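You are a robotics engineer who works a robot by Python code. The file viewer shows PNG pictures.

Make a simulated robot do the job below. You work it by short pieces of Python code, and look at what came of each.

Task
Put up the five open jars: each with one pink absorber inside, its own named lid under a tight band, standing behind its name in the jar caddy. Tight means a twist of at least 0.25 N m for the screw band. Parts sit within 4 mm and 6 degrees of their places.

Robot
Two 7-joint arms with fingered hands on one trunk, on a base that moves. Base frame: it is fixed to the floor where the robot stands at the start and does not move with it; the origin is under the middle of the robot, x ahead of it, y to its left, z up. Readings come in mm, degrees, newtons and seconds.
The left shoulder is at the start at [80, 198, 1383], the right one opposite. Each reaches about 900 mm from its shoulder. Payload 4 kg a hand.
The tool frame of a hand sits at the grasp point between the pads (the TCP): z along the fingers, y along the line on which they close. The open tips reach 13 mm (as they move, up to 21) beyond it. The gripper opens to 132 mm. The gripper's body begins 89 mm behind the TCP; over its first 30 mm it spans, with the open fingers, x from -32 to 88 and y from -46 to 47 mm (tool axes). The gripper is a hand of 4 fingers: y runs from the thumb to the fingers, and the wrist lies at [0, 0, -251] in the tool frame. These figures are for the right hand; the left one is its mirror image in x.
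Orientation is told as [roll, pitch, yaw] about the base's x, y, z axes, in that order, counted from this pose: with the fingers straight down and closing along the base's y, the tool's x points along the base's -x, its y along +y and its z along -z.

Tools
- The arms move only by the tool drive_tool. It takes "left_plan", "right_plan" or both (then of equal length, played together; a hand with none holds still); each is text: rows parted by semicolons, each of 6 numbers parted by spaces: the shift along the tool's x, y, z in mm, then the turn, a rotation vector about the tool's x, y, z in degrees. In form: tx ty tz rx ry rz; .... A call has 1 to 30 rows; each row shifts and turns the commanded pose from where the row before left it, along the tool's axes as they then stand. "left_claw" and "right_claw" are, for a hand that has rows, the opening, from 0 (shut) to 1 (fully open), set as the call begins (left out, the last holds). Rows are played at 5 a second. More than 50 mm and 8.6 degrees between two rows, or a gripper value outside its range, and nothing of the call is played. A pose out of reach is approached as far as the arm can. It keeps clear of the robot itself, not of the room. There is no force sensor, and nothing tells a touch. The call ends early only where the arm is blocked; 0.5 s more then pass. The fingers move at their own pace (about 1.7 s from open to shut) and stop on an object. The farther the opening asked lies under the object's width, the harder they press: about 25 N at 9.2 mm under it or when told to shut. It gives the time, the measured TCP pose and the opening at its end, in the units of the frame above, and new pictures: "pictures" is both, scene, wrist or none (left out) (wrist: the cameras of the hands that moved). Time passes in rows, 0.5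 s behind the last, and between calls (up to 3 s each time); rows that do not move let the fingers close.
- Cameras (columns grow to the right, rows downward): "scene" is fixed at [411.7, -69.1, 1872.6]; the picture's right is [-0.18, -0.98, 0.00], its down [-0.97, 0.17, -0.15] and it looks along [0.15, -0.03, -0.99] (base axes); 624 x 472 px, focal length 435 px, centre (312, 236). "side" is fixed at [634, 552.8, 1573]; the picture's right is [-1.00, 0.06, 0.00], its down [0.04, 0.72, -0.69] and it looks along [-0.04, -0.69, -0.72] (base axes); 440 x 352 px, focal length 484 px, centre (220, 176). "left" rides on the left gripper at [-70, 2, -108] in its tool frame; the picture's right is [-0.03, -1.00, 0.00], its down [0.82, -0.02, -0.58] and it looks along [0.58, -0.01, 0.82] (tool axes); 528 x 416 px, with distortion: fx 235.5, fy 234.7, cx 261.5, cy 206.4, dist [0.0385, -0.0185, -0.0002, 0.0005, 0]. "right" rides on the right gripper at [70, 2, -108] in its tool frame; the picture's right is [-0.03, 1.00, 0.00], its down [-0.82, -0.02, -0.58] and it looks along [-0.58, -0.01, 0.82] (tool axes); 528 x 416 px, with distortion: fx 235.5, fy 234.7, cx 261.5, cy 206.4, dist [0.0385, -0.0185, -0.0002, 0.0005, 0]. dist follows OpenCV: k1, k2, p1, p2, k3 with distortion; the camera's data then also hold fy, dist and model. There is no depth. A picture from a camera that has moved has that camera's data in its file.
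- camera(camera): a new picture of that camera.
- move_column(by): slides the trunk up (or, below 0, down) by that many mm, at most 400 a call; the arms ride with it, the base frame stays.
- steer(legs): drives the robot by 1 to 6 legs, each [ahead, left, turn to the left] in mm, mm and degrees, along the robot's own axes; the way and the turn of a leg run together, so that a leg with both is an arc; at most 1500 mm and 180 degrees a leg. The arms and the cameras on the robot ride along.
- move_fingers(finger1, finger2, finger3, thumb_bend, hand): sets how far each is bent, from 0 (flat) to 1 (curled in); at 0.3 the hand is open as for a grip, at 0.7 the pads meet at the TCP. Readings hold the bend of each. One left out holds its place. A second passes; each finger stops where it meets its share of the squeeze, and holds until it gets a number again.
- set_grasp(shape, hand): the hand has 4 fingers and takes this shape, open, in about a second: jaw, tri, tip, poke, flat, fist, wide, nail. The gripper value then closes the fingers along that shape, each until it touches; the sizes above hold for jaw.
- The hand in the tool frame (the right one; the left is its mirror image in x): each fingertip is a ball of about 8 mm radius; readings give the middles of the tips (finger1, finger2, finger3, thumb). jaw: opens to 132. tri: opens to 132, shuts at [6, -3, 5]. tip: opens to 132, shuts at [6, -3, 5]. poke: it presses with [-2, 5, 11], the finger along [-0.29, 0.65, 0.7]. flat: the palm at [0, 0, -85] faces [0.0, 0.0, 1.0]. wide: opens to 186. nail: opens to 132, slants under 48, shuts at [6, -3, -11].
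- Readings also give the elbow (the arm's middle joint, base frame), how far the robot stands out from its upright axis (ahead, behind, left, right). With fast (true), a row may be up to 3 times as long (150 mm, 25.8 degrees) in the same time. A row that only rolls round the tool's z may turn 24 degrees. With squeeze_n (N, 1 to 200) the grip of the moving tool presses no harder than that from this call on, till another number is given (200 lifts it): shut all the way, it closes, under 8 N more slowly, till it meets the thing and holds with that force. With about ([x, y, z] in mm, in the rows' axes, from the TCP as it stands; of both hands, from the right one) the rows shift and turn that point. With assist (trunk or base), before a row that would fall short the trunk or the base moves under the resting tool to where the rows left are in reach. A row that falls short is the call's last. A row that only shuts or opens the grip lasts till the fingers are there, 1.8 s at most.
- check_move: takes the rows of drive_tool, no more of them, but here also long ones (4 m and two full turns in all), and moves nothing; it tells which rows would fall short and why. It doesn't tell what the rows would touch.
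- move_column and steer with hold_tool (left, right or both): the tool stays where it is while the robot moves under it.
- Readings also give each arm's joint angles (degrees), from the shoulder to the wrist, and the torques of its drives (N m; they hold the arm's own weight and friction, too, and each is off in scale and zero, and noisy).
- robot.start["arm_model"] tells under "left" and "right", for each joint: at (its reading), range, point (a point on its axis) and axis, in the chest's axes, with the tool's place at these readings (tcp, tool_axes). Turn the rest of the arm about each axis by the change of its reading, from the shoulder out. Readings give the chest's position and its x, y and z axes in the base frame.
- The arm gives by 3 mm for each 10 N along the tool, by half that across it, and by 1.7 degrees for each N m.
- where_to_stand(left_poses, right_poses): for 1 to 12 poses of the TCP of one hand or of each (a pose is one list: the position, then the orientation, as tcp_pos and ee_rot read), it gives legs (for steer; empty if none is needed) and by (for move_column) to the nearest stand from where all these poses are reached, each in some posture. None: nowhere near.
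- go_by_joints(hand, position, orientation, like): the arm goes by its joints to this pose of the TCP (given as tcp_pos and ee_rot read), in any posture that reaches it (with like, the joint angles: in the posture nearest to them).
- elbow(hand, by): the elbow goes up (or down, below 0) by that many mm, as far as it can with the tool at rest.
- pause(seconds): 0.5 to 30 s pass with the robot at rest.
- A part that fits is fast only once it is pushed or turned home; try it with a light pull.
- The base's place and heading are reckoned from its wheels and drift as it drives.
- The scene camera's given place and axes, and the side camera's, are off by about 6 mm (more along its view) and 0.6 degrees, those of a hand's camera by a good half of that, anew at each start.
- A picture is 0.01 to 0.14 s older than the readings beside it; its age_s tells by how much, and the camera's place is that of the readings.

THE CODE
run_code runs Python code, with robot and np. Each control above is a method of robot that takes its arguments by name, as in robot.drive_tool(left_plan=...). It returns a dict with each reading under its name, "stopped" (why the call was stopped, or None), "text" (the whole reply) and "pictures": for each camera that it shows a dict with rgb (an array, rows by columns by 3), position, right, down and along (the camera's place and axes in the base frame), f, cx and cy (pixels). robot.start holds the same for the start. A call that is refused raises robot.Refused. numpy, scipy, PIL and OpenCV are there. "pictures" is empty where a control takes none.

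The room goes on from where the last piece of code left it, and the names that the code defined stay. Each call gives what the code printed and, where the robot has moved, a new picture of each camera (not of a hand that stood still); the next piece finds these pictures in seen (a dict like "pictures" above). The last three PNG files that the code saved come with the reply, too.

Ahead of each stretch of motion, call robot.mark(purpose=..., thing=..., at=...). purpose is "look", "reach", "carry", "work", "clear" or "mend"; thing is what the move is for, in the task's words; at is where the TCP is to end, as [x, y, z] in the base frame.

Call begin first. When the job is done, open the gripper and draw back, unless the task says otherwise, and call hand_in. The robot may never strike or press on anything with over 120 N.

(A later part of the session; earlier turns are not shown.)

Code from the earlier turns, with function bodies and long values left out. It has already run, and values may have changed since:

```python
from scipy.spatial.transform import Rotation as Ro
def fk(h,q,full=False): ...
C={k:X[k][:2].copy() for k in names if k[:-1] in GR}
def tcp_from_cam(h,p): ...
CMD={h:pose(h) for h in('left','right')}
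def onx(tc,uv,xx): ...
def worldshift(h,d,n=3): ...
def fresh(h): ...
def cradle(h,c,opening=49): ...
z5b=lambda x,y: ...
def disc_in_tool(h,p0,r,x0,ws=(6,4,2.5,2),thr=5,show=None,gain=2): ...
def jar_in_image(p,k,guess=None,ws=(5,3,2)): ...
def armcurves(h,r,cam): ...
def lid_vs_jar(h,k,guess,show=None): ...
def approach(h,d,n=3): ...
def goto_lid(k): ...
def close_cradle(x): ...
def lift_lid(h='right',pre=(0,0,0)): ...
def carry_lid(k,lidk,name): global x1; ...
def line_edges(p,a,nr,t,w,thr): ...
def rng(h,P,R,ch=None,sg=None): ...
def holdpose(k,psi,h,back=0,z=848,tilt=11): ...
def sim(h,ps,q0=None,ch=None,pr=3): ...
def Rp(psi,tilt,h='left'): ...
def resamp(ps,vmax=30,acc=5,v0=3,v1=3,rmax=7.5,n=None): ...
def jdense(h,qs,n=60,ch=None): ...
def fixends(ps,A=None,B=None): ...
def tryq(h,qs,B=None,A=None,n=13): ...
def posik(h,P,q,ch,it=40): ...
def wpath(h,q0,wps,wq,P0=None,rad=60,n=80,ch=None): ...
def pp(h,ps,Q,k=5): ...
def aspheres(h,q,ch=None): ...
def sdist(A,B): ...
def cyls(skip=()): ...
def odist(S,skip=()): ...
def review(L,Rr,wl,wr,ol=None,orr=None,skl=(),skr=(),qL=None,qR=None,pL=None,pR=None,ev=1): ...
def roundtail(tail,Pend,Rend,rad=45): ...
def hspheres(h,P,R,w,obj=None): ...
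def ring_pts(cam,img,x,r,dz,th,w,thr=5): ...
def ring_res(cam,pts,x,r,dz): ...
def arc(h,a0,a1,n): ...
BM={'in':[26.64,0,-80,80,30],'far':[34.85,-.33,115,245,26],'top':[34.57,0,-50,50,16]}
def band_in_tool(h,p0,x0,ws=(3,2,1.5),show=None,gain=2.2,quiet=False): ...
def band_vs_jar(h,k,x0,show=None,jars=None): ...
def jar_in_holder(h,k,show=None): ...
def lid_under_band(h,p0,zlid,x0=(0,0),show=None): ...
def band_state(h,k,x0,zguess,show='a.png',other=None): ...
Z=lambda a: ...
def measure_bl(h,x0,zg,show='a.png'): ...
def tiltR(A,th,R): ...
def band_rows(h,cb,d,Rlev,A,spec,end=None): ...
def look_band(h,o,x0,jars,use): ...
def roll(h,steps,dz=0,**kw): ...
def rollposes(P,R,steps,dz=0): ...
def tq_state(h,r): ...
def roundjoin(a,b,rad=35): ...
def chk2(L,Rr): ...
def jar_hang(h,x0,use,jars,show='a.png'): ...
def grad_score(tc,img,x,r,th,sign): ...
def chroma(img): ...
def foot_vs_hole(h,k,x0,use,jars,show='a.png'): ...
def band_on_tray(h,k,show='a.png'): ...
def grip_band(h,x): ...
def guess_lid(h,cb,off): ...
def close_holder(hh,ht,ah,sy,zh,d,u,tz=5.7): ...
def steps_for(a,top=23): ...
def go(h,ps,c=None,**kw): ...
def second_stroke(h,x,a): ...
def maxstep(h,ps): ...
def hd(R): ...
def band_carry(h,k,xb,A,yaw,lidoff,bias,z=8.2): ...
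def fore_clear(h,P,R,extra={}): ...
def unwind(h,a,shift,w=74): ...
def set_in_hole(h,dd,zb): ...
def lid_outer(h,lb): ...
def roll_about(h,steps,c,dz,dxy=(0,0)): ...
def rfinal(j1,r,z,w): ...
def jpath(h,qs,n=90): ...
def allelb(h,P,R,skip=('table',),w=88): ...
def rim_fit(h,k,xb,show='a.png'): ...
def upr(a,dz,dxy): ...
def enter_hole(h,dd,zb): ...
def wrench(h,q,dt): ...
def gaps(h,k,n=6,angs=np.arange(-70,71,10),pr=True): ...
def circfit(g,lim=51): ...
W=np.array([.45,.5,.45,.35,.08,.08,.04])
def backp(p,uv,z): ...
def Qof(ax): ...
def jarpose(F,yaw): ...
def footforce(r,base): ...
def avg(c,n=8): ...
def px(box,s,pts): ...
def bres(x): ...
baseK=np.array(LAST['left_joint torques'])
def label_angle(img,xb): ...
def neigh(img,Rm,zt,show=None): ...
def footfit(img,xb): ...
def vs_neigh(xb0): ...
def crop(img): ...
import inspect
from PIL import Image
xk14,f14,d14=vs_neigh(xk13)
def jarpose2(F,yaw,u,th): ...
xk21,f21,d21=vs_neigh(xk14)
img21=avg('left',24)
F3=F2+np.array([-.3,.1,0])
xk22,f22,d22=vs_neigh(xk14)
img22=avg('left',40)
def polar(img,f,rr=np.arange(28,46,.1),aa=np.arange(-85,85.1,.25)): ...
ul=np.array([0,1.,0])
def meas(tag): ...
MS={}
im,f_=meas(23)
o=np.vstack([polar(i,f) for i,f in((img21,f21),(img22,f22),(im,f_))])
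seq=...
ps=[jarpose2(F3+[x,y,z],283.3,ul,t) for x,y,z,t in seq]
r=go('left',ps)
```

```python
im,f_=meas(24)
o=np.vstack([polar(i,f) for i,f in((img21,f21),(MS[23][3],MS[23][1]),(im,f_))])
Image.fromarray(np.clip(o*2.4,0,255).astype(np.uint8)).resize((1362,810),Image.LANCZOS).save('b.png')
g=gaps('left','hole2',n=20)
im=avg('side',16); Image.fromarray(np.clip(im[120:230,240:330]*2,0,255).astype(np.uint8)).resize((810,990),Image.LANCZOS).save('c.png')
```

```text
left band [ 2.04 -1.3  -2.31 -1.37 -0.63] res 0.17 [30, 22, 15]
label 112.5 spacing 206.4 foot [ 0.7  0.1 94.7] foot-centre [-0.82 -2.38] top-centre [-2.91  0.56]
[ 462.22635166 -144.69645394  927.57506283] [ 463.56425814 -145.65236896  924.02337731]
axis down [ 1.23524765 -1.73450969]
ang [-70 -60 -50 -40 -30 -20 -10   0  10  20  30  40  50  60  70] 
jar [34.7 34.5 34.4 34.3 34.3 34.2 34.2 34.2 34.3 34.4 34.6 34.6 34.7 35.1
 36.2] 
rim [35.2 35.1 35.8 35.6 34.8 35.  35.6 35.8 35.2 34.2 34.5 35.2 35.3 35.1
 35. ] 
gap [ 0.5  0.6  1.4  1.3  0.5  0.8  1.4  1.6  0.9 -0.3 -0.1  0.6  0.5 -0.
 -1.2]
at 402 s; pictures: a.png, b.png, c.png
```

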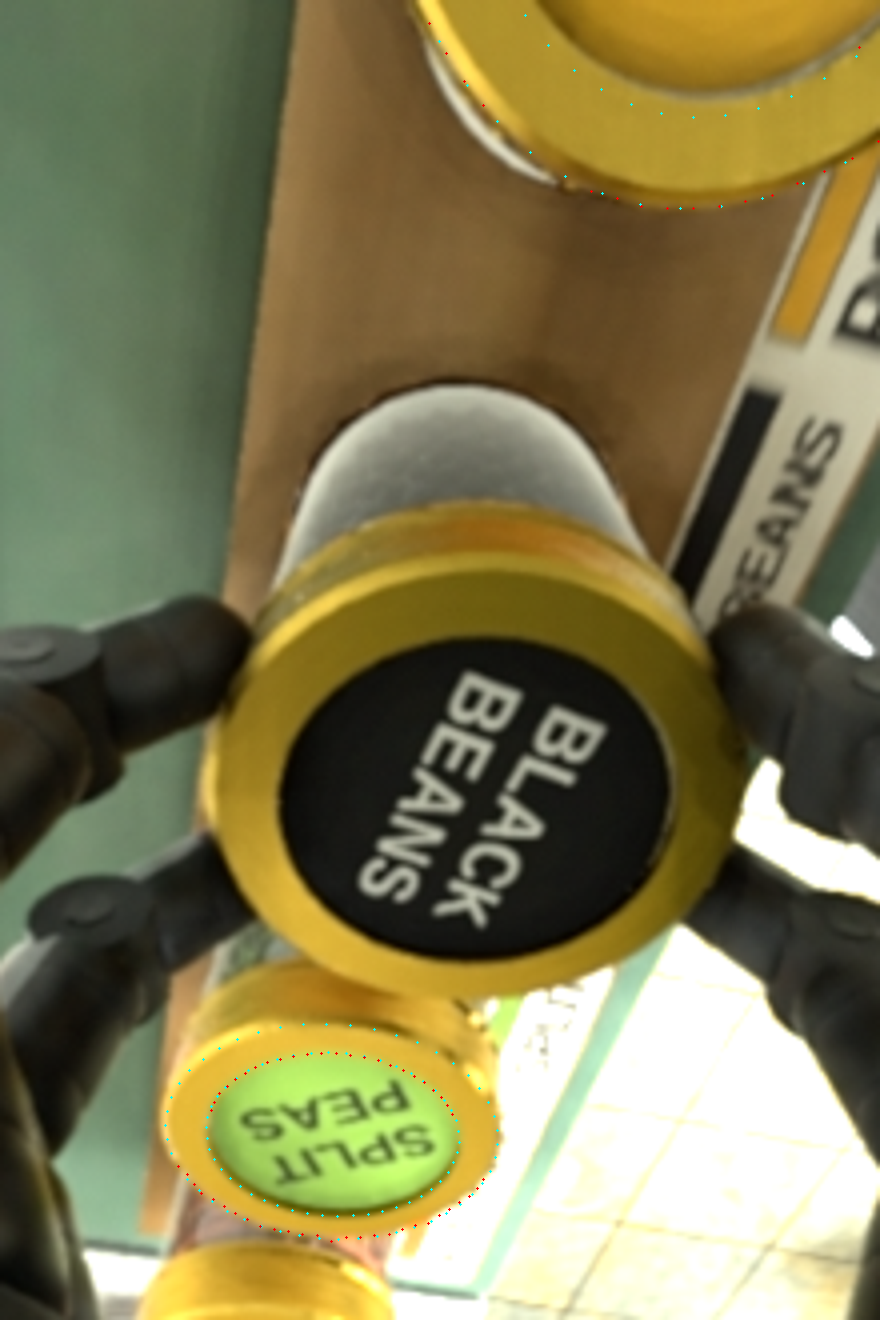

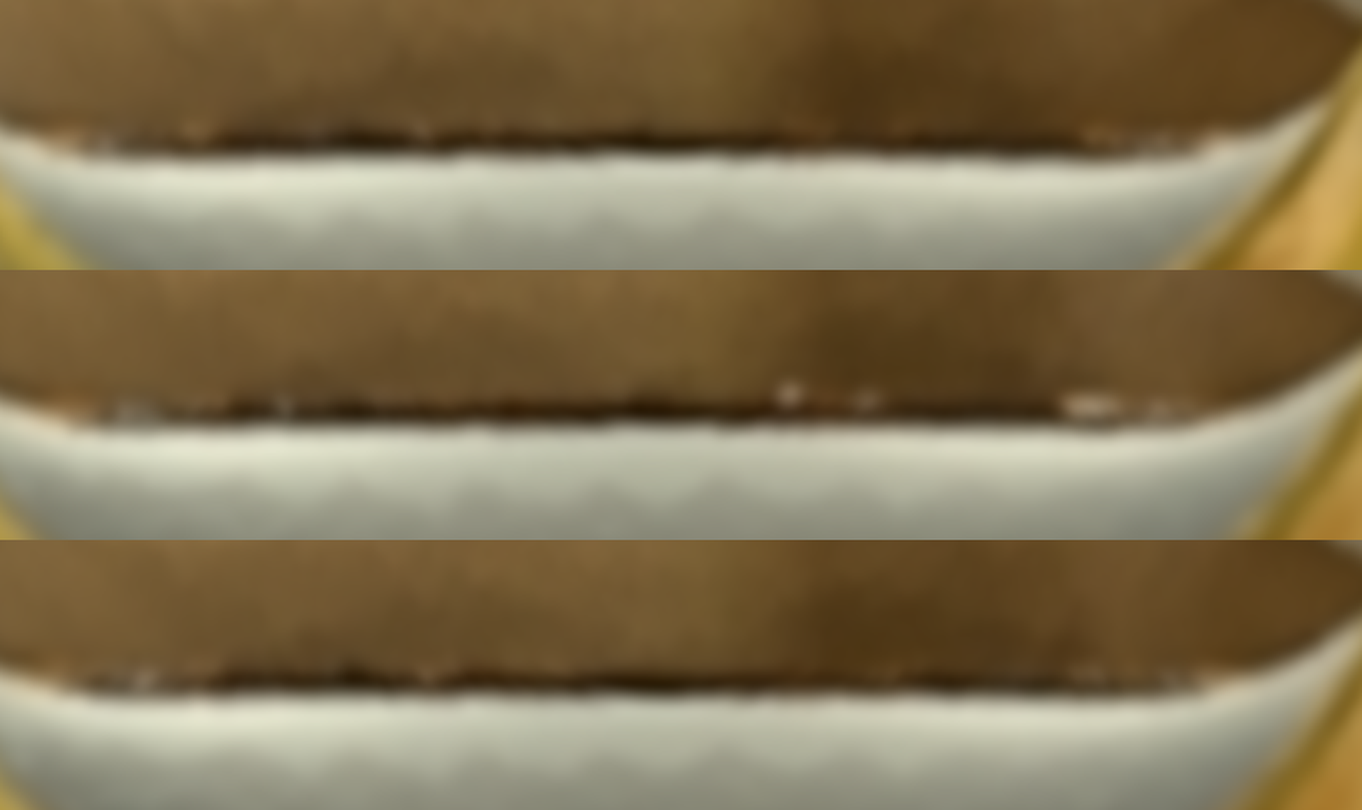

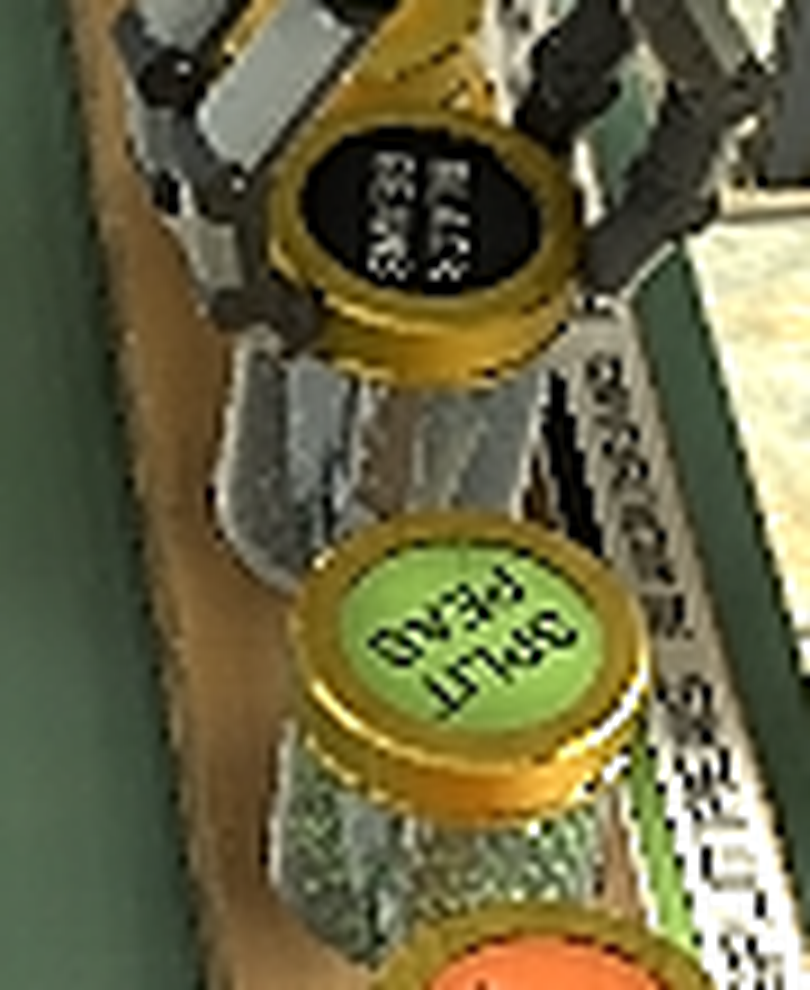

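```python
ST={
12:([-43.3,-60.2,88.2,84.5,58.6,-145.1,119.8],[-0.05,3.18,9.81,6.9,0.14,-0.17,-0.2]),
13:([-43.5,-58.4,85.6,86.4,60.7,-147.5,114.7],[0.63,3.02,8.04,5.81,0.23,0.0,-0.26]),
14:([-42.9,-57.6,84.7,86.4,60.9,-147.3,111.6],[-0.7,1.59,6.24,5.04,-0.09,-0.16,-0.59]),
15:([-43.8,-55.4,86.7,81.8,63.5,-151.5,115.5],[-0.66,4.45,7.71,4.64,0.38,0.81,-0.48]),
16:([-43.1,-58.6,85.9,86.0,60.4,-146.8,119.9],[0.98,5.13,11.23,8.31,-0.34,-0.39,0.03]),
17:([-43.1,-57.4,85.1,85.9,61.6,-148.5,112.2],[-0.9,3.69,8.11,6.12,0.3,-0.5,-1.1]),
18:([-42.9,-59.1,87.7,85.5,62.3,-149.3,113.9],[-0.06,3.32,10.06,8.18,0.17,-0.15,-0.28]),
19:([-44.2,-59.8,88.2,84.1,58.5,-145.7,120.9],[-0.35,0.18,5.1,3.73,0.35,0.14,-0.21]),
20:([-43.6,-59.9,88.0,84.5,58.5,-145.1,120.0],[-0.54,0.45,4.86,3.64,0.41,0.25,-0.19]),
21:([-43.7,-59.5,87.8,84.5,58.9,-145.7,116.3],[-0.74,-0.11,4.76,3.65,0.29,0.16,-0.25]),
22:([-43.7,-60.2,88.0,84.8,58.5,-145.0,116.6],[-0.25,1.1,5.98,4.02,0.43,0.31,-0.2]),
23:([-41.0,-61.7,85.9,89.0,59.2,-143.6,112.1],[-0.42,1.74,8.5,6.95,-0.06,-0.58,-0.25]),
24:([-43.5,-60.5,88.0,84.8,58.4,-145.1,114.6],[-0.56,2.54,7.67,5.61,0.5,0.46,-0.15])}
b0=(baseK+np.array(ST[18][1]))/2
for k,(q,t) in ST.items():
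    p,r_,pts,axs=fk('left',np.array(q,float),True); dt=np.array(t)-b0
    X=p+r_@np.array([3,0,95.]); Jm=np.c_[np.cross(axs,(X-pts)/1000),axs]
    pr=np.diag([1/20,1/20,1/50,1/.6,1/.6,1/2.])
    A=np.vstack([Jm/W[:,None],pr]); w=np.linalg.lstsq(A,np.r_[-dt/W,np.zeros(6)],rcond=None)[0]
    Mw=w[3:]+np.cross((X-pts[5])/1000,w[:3])
    print(k,'F',w[:3].round(1),'M',w[3:].round(2),'support xy mm',(np.array([-w[4],w[3]])/max(w[2],1)*1000).round(0),'M wrist',Mw.round(2))
print(axs.round(2),pts.round(0),W)
cov=np.linalg.inv(A.T@A); print(np.sqrt(np.diag(cov)).round(2))
```

```text
12 F [-0.4  0.9  1.6] M [-0.42 -0.31 -0.06] support xy mm [ 190. -255.] M wrist [-0.12 -0.19 -0.06]
13 F [-2.5  1.1  6.5] M [-0.14 -0.77  0.01] support xy mm [120. -22.] M wrist [ 0.2   0.07 -0.  ]
14 F [-1.8  2.3 12.5] M [-0.36  0.27  0.31] support xy mm [-22. -29.] M wrist [0.36 0.89 0.3 ]
15 F [-6.6  8.  14.2] M [-1.04 -0.72  0.22] support xy mm [ 50. -73.] M wrist [1.83 1.66 0.2 ]
16 F [-2.3 -0.3 -2.8] M [-0.33 -0.65 -0.28] support xy mm [ 651. -331.] M wrist [-0.41  0.15 -0.3 ]
17 F [-2.5  2.4  6.6] M [-0.58 -0.37  0.84] support xy mm [ 56. -88.] M wrist [0.23 0.52 0.83]
18 F [ 0.7 -0.3 -0.3] M [0.03 0.09 0.01] support xy mm [-94.  28.] M wrist [-0.06 -0.16  0.02]
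19 F [ 0.   1.8 13.8] M [-0.33 -0.1  -0.06] support xy mm [  7. -24.] M wrist [ 0.26 -0.14 -0.05]
20 F [-0.1  2.6 14.4] M [-0.44 -0.09 -0.07] support xy mm [  6. -30.] M wrist [ 0.4  -0.09 -0.07]
21 F [ 0.4  2.3 15. ] M [-0.4   0.2  -0.02] support xy mm [-13. -26.] M wrist [ 0.33  0.04 -0.01]
22 F [-1.   2.8 12.7] M [-0.41 -0.35 -0.06] support xy mm [ 27. -32.] M wrist [ 0.49 -0.01 -0.06]
23 F [ 2.2 -1.   2.3] M [-0.23  0.33 -0.03] support xy mm [-143.  -98.] M wrist [-0.61 -0.43  0.01]
24 F [-0.5  3.4  8.2] M [-0.49 -0.15 -0.11] support xy mm [ 18. -59.] M wrist [ 0.65  0.02 -0.11]
[[-0.    0.    1.  ]
 [-0.69 -0.73 -0.  ]
 [-0.69 -0.73 -0.  ]
 [-0.69 -0.73 -0.  ]
 [-0.67  0.64 -0.38]
 [-0.85  0.18  0.49]
 [-0.01  0.02  1.  ]] [[  79.  198.  100.]
 [  79.  198.    0.]
 [ -27.  298.  -83.]
 [  52.  223. -215.]
 [ 128.  151. -211.]
 [ 267.   19. -132.]
 [ 268.   18. -202.]] [0.45 0.5  0.45 0.35 0.08 0.08 0.04]
[1.41 1.36 1.02 0.47 0.47 0.04]
at 402 s; pictures: none, as the robot has not moved
```

```python
ft=np.array([0.7,0.0,95.]); axt=np.array([-1.25,1.2,97.]); axt/=np.linalg.norm(axt)
v=np.cross(axt,[0,0,1.]); Qj=Ro.from_rotvec(v/np.linalg.norm(v)*np.arcsin(np.linalg.norm(v))).as_matrix()
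P_,R_=CMD['left']; Fn=P_+R_@ft; a_=R_@axt; print('foot-F3',(Fn-F3).round(2),'axis',np.degrees(a_[:2]).round(2))
ulow=np.r_[-a_[:2],0]; th0=np.degrees(np.linalg.norm(ulow)); ulow/=np.linalg.norm(ulow); print(ulow,th0)
c0=F3+np.array([-.45,.2,0])
seq=[(0.0,1.6,283.1,th0*.9),(1.0,2.6,282.7,th0*.7),(1.6,2.6,282.2,th0*.4),(1.6,2.2,281.7,0),(1.3,1.6,281.2,-.3),(.8,.8,280.8,-.3),(.3,-.1,280.6,-.1),(0,-1.0,280.7,0)]
ps=[jarpose2(c0+a*ulow+[0,0,z],yw,ulow,t) for a,z,yw,t in seq]
print([(p[0]-P_).round(1) for p in ps])
r=go('left',ps)
footforce(r,baseK); tq_state('left',r)
```

```text
foot-F3 [ 0.55 -1.4   0.02] axis [ 0.95 -1.09]
[-0.65850097  0.75257988  0.        ] 1.4436538357519855
[array([-0.9,  1.4,  1.6]), array([-1.2,  1.8,  2.6]), array([-1.1,  1.7,  2.6]), array([-0.5,  1. ,  2.2]), array([-0. ,  0.3,  1.5]), array([ 0.3, -0. ,  0.7]), array([ 0.4, -0.2, -0.2]), array([ 0.5, -0.3, -1. ])]
t 404.4 stopped None chest [193.5, -158.4, 1313.0]
  left [463.7, -146.9, 927.3] [-0.7, 0.3, -79.1] err [-0.4, -1.0, 4.3] [-0.43, -0.09, 0.2] w 58.2 
    q [-43.9, -57.8, 87.6, 82.7, 61.3, -148.9, 116.1] tq [-0.69, 1.97, 5.92, 3.99, 0.4, -0.02, -0.39] 
    tips [[-18.1, 35.7, 4.0], [17.7, 35.2, 3.4], [18.0, -37.9, 5.1], [-18.2, -36.5, 4.4]]
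force on foot [ 1.3  0.  10.6] res [-1.4  1.8  1.6 -2.9  0.4 -0.7 -3.6]
  j7 116.1 tq7 -0.39 lag 0.2 z 927.3 w 58.2 tips x [-18.1, 17.7, 18.0, -18.2] | holder [-0.06, 6.88, 11.09, 8.53, 0.72, 0.23, 0.05] (38, 8)
at 404 s; pictures: scene, side
```

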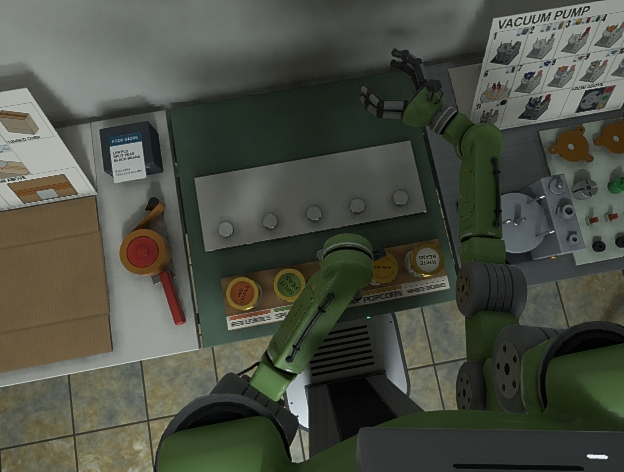

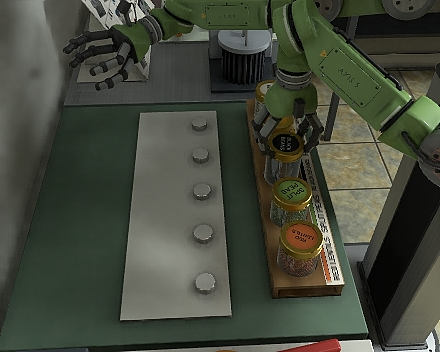

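```python
im,f_=meas(25)
o=np.vstack([polar(i,f) for i,f in((img21,f21),(MS[24][3],MS[24][1]),(im,f_))])
Image.fromarray(np.clip(o*2.4,0,255).astype(np.uint8)).resize((1362,810),Image.LANCZOS).save('b.png')
im=avg('side',16); Image.fromarray(np.clip(im[120:230,240:330]*2,0,255).astype(np.uint8)).resize((810,990),Image.LANCZOS).save('c.png')
```

```text
left band [ 2.   -1.34 -2.48 -1.4  -0.12] res 0.178 [30, 24, 15]
label 112.0 spacing 209.6 foot [ 1.2  0.2 94.5] foot-centre [-0.92 -0.84] top-centre [-1.43 -0.33]
[ 463.05674366 -147.06497715  927.57364689] [ 464.06298362 -145.92174069  922.97458829]
axis down [ 0.30508734 -0.3025125 ]
at 404 s; pictures: a.png, b.png, c.png
```

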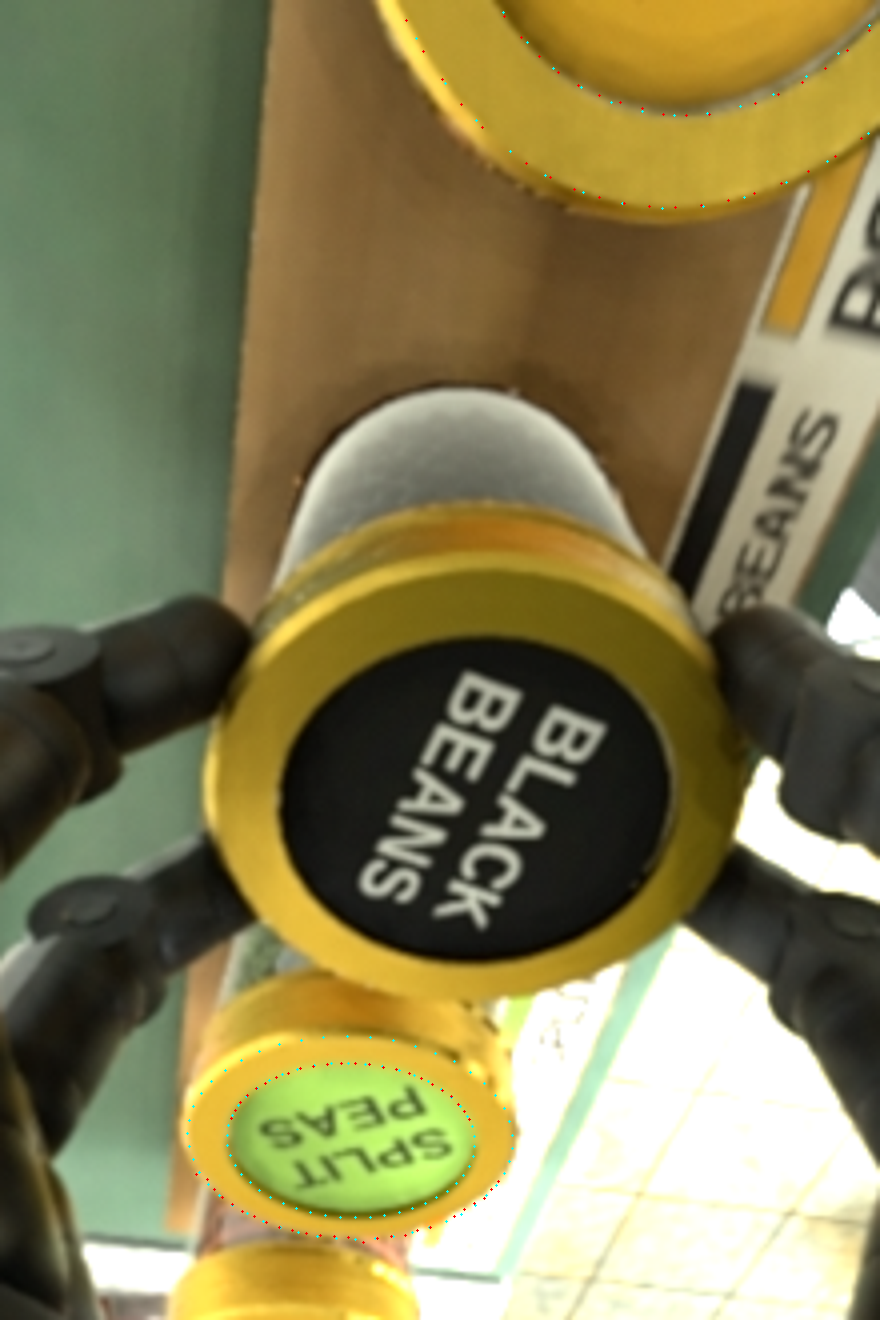

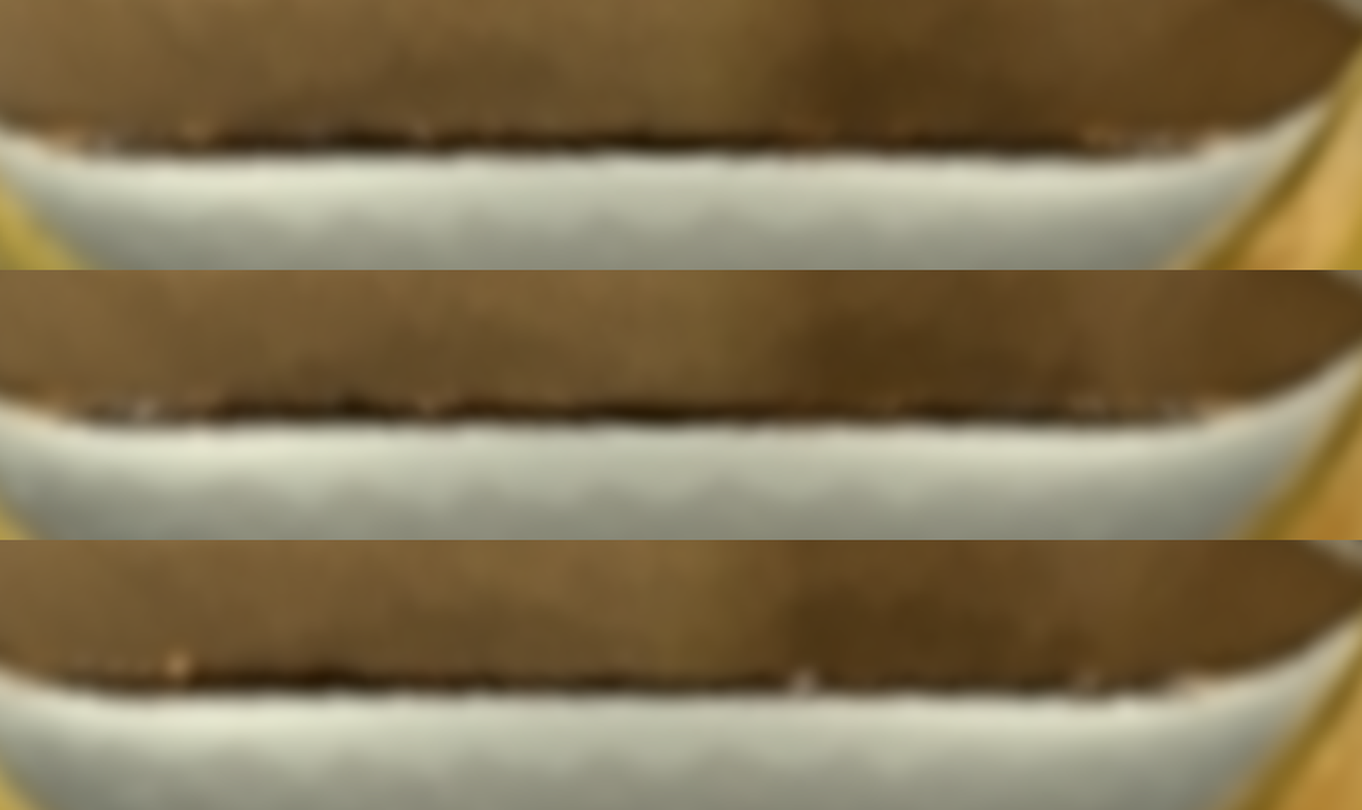

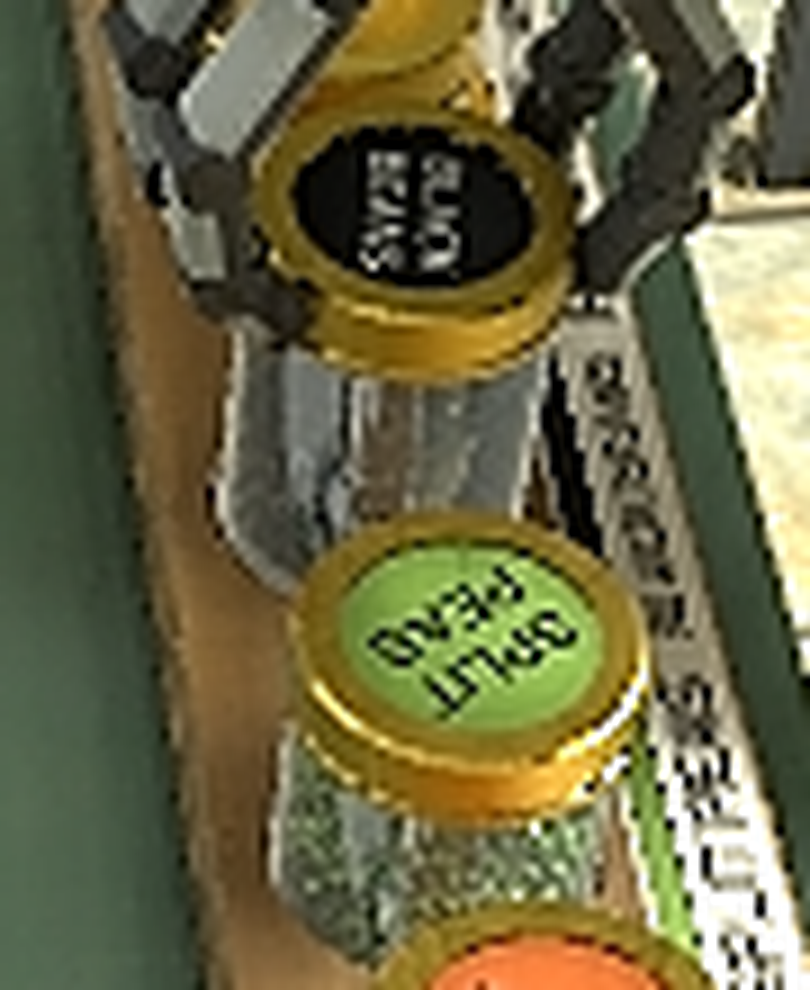

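```python
robot.mark(purpose="work",thing="black beans jar, pressed into its hole in the jar caddy",at=[464,-146,918])
seq=[(0,0,1.2,281.1),(-.3,.6,3.0,281.2),(-1.4,1.8,3.2,281.2),(-.6,2.6,3.0,281.0),(1.2,1.8,2.9,280.6),(.6,.4,2.8,280.4),(-.8,-.8,2.7,280.6),(-1.5,-2.0,2.6,281.0),(0,-2.4,2.5,281.3),(1.4,-1.4,2.3,281.2),(.7,0,1.6,280.9),(0,.3,0,280.7),(0,.2,-2,280.7),(0,0,-4,280.8),(0,0,-5.5,280.9)]
ps=[jarpose(c0+[x,y,z],yw) for x,y,z,yw in seq]
r=go('left',ps)
footforce(r,baseK); tq_state('left',r)
```

```text
t 407.7 stopped None chest [192.5, -158.6, 1313.1]
  left [463.8, -145.1, 926.1] [-0.5, -0.1, -78.9] err [-0.3, 0.8, 7.6] [-0.78, -0.36, 0.2] w 58.2 
    q [-43.5, -58.0, 87.3, 83.2, 60.7, -147.9, 115.0] tq [1.04, -1.18, 2.92, 1.42, -0.33, -0.44, -0.34] 
    tips [[-18.1, 35.7, 4.0], [17.7, 35.2, 3.4], [18.0, -37.9, 5.1], [-18.2, -36.5, 4.4]]
force on foot [-0.9 -1.  20.2] res [ 1.1 -0.3  2.8 -2.8  0.3 -0.1 -2.1]
  j7 115.0 tq7 -0.34 lag 0.2 z 926.1 w 58.2 tips x [-18.1, 17.7, 18.0, -18.2] | holder [0.01, 6.99, 11.07, 8.62, 0.71, 0.23, 0.06] (38, 8)
at 408 s; pictures: scene, side
```

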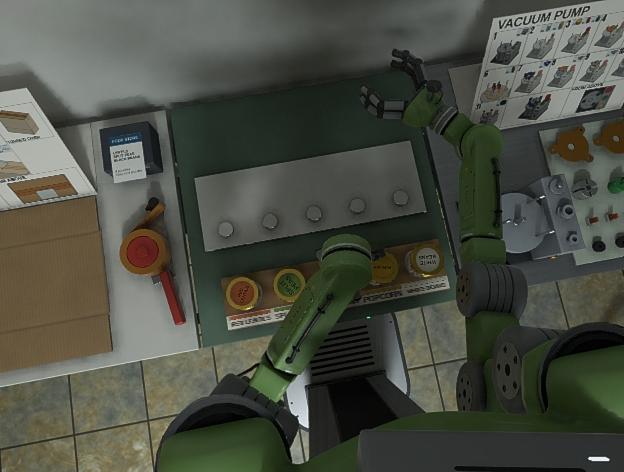

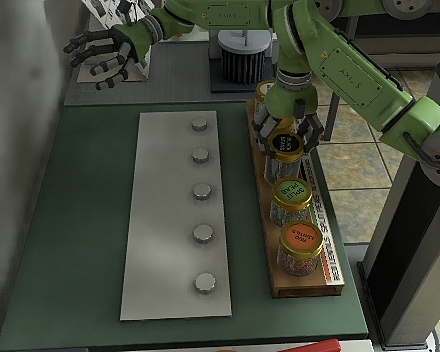

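```python
im,f_=meas(26)
o=np.vstack([polar(i,f) for i,f in((img21,f21),(MS[25][3],MS[25][1]),(im,f_))])
Image.fromarray(np.clip(o*2.4,0,255).astype(np.uint8)).resize((1362,810),Image.LANCZOS).save('b.png')
im2=avg('side',16); Image.fromarray(np.clip(im2[120:230,240:330]*2,0,255).astype(np.uint8)).resize((810,990),Image.LANCZOS).save('c.png')
```

```text
left band [ 1.89 -1.39 -2.91 -1.34  0.11] res 0.176 [30, 24, 16]
label 112.5 spacing 206.4 foot [ 1.5 -0.1 94.1] foot-centre [-1.01 -0.89] top-centre [-1.58 -0.19]
[ 462.44309244 -147.17321907  924.35032729] [ 464.06881203 -145.91645333  918.47458829]
axis down [ 0.33433574 -0.41723903]
at 408 s; pictures: a.png, b.png, c.png
```

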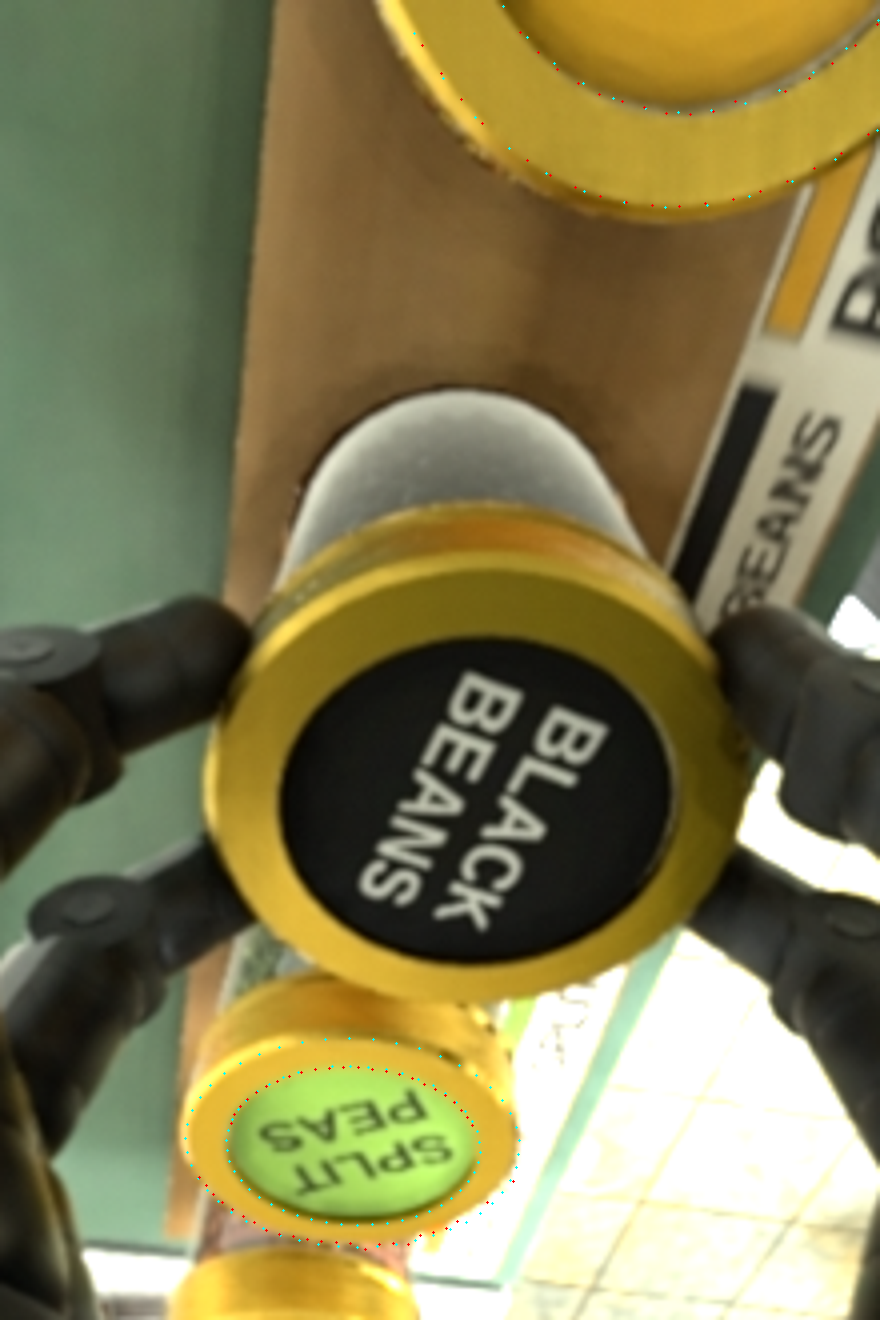

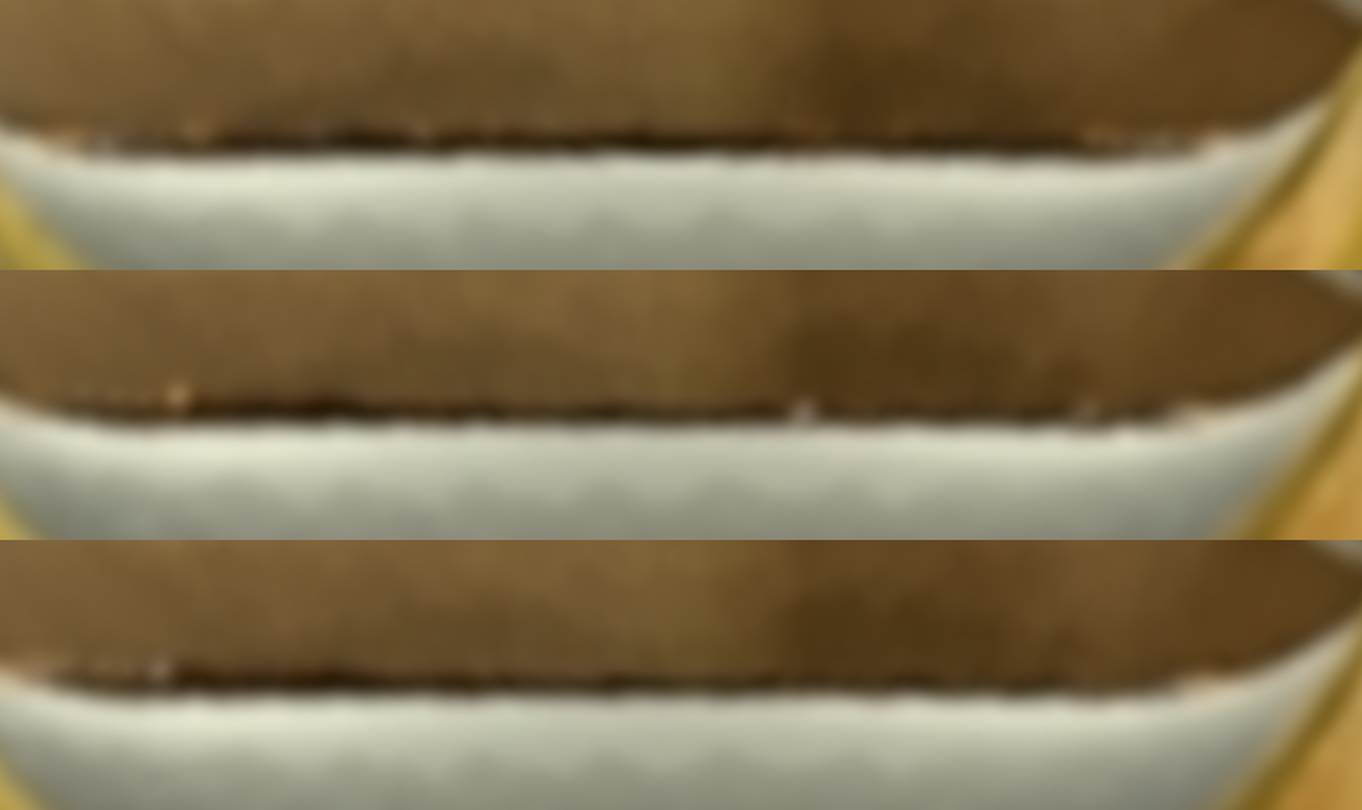

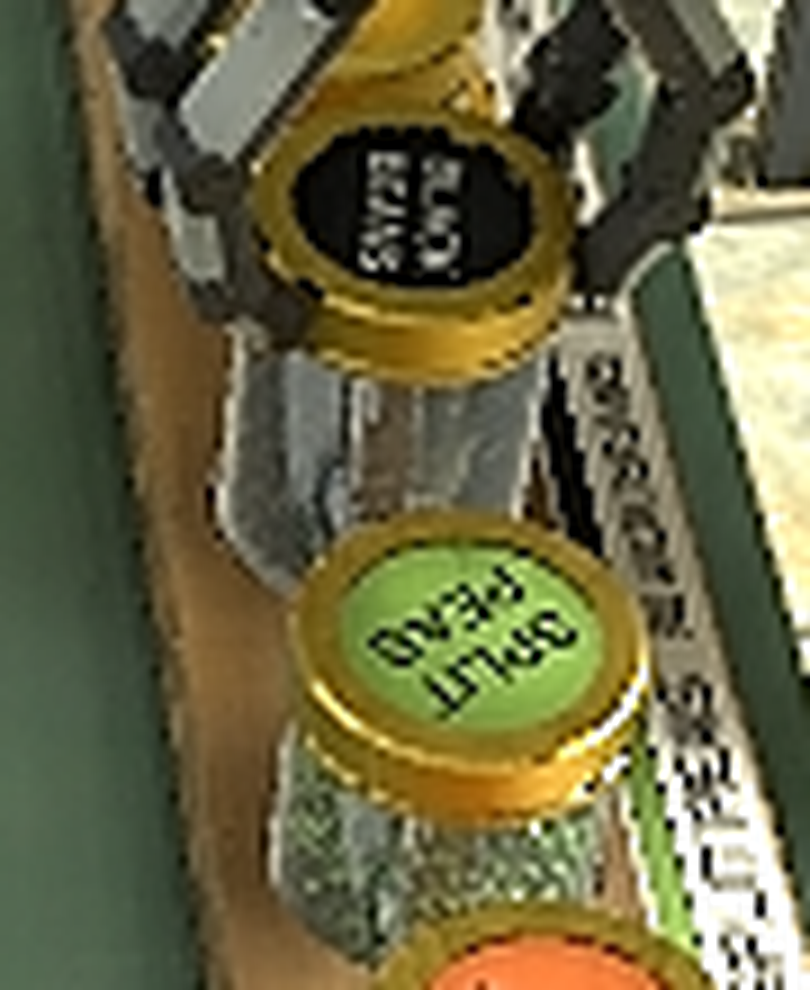

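```python
ux=np.array([1.,0,0])
seq=[(-7,.7,280.6),(-8.5,1.0,280.2),(-9.5,0,280.4),(-10.5,-1.0,280.9),(-11.3,-.9,281.3),(-12,0,281.2),(-12.5,.8,280.6),(-13,0,280.6)]
ps=[jarpose2(c0+[0,0,z],yw,ux,t) for z,t,yw in seq]
r=go('left',ps)
footforce(r,baseK); tq_state('left',r)
```

```text
t 409.7 stopped None chest [191.0, -157.9, 1312.5]
  left [462.7, -147.3, 925.6] [-0.2, -0.4, -79.2] err [-1.4, -1.4, 14.6] [-1.02, -0.71, 0.2] w 58.4 
    q [-43.7, -57.6, 86.8, 83.2, 60.0, -147.3, 114.4] tq [0.15, -3.07, -1.78, -1.49, -0.11, 0.47, -0.28] 
    tips [[-17.3, 35.0, 4.2], [18.0, 35.1, 3.6], [18.3, -37.4, 4.0], [-19.6, -37.6, 4.4]]
force on foot [-3.7  2.6 35.2] res [-0.4 -0.4  2.  -1.9 -0.1  0.  -0.3]
  j7 114.4 tq7 -0.28 lag 0.2 z 925.6 w 58.4 tips x [-17.3, 18.0, 18.3, -19.6] | holder [0.04, 7.2, 11.25, 8.59, 0.72, 0.19, 0.06] (38, 8)
at 410 s; pictures: scene, side
```

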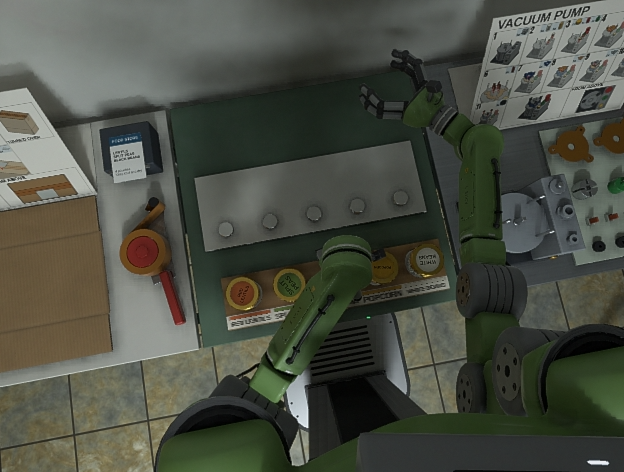

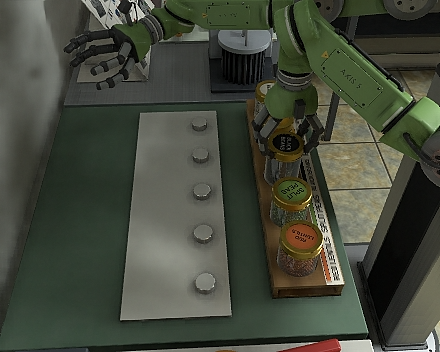

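```python
im,f_=meas(27)
o=np.vstack([polar(i,f) for i,f in((MS[25][3],MS[25][1]),(MS[26][3],MS[26][1]),(im,f_))])
Image.fromarray(np.clip(o*2.4,0,255).astype(np.uint8)).resize((1362,810),Image.LANCZOS).save('b.png')
im3=avg('side',24); Image.fromarray(np.clip(im3[120:230,240:330]*2,0,255).astype(np.uint8)).resize((810,990),Image.LANCZOS).save('c.png')
import cv2
def shift(a,b,box):
    x0,y0,x1,y1=box; A=a[y0:y1,x0:x1].mean(2).astype(np.float32); B=b[y0:y1,x0:x1].mean(2).astype(np.float32)
    w=np.eye(2,3,dtype=np.float32); cc,w=cv2.findTransformECC(A,B,w,cv2.MOTION_TRANSLATION,(3,100,1e-6),None,1); return w[:,2].round(2),round(cc,3)
print('K lid',shift(im2,im3,(275,135,299,151)),'G lid',shift(im2,im3,(277,181,307,201)),'caddy end',shift(im2,im3,(270,280,345,302)))
```

```text
left band [ 1.75 -1.63 -3.94 -1.08  0.54] res 0.176 [30, 25, 15]
label 112.0 spacing 209.7 foot [ 2.2 -0.4 93.1] foot-centre [-0.85 -0.85] top-centre [-1.79 -1.01]
[ 463.00159687 -147.1718574   925.66338467] [ 464.0600625  -145.92437673  910.97458829]
axis down [0.55921253 0.09486855]
K lid (array([ 0.14, -0.05], dtype=float32), 0.922) G lid (array([-0.05,  0.01], dtype=float32), 0.997) caddy end (array([-0.06, -0.03], dtype=float32), 0.997)
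at 410 s; pictures: a.png, b.png, c.png
```

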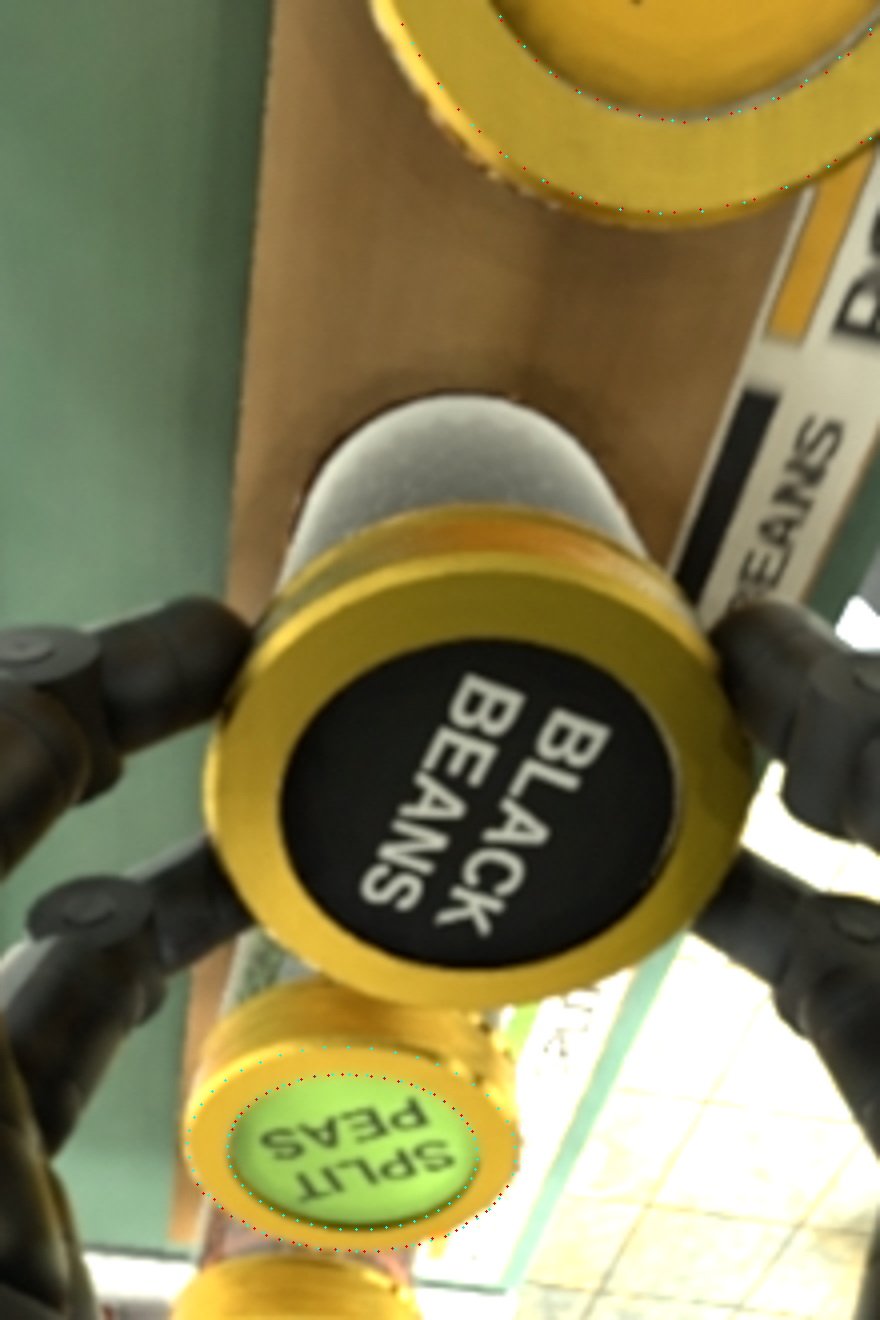

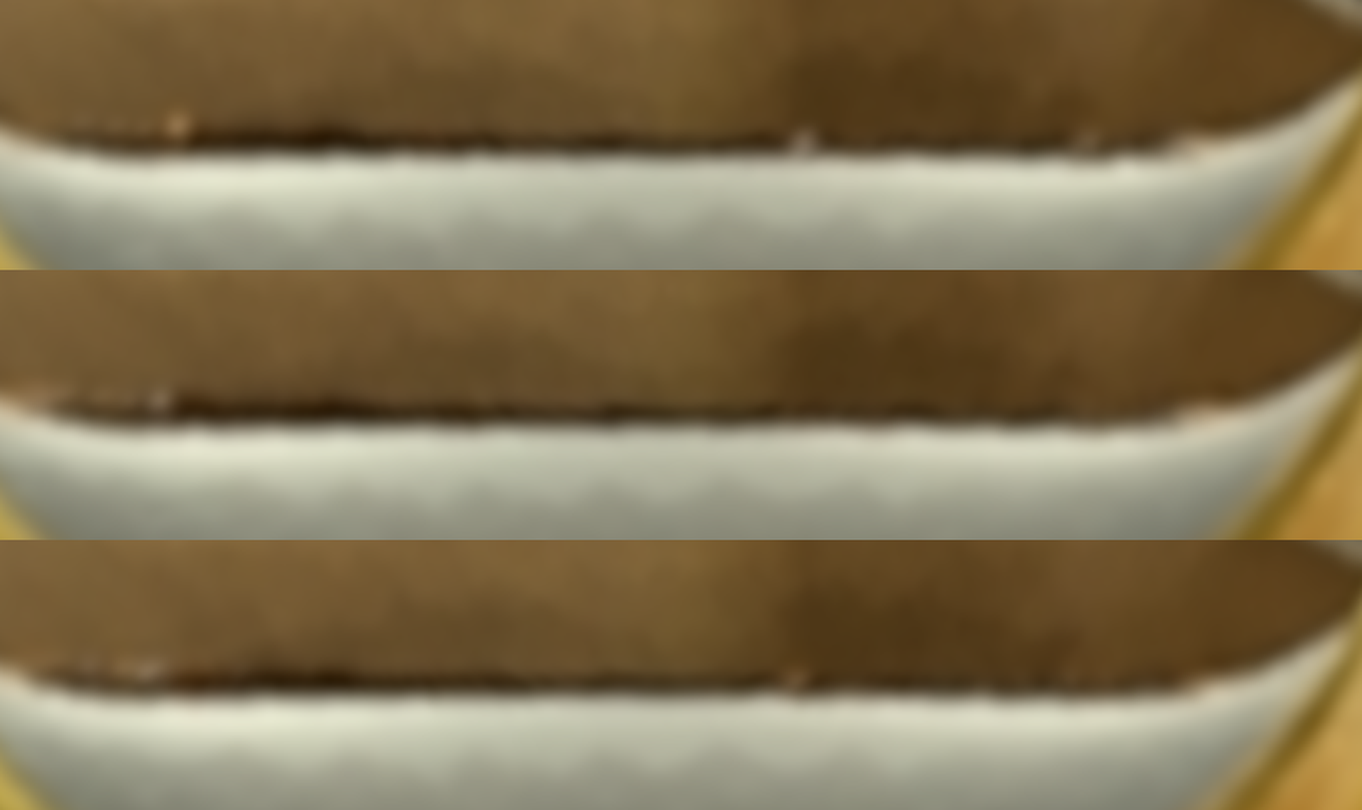

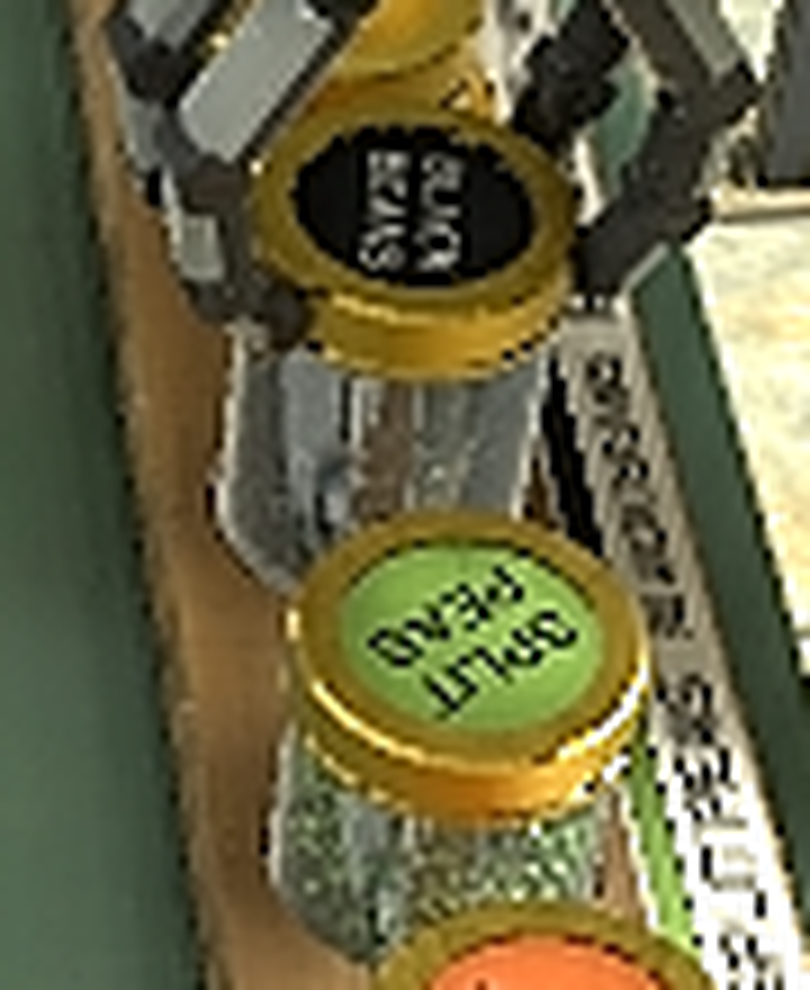

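```python
seq=[(-9,280.7),(-5,280.7),(-2,280.3),(-1.2,279),(-1.2,277.6),(-1.2,276.2),(-1.2,274.9),(-1.2,273.7),(-1.2,272.8)]
ps=[jarpose(c0+[0,0,z],yw) for z,yw in seq]
r=go('left',ps)
footforce(r,baseK); tq_state('left',r)
```

```text
t 411.8 stopped None chest [194.4, -159.9, 1312.8]
  left [464.6, -145.9, 927.0] [-0.5, 0.2, -84.7] err [0.8, 0.2, 4.2] [-0.52, -0.25, 2.5] w 58.3 
    q [-44.0, -58.0, 87.4, 83.1, 60.8, -148.6, 110.1] tq [-1.42, 0.81, 5.34, 4.1, 0.59, -1.06, -1.44] 
    tips [[-17.8, 36.0, 4.0], [18.0, 35.1, 3.6], [18.0, -37.9, 5.1], [-19.6, -37.6, 4.4]]
force on foot [ 6.1 -4.4  4.7] res [ -3.    2.7   0.7  -2.5   2.1  -2.1 -30.5]
  j7 110.1 tq7 -1.44 lag 2.5 z 927.0 w 58.3 tips x [-17.8, 18.0, 18.0, -19.6] | holder [-0.01, 7.03, 11.2, 8.55, 0.71, 0.25, 0.05] (38, 8)
at 412 s; pictures: scene, left, side
```

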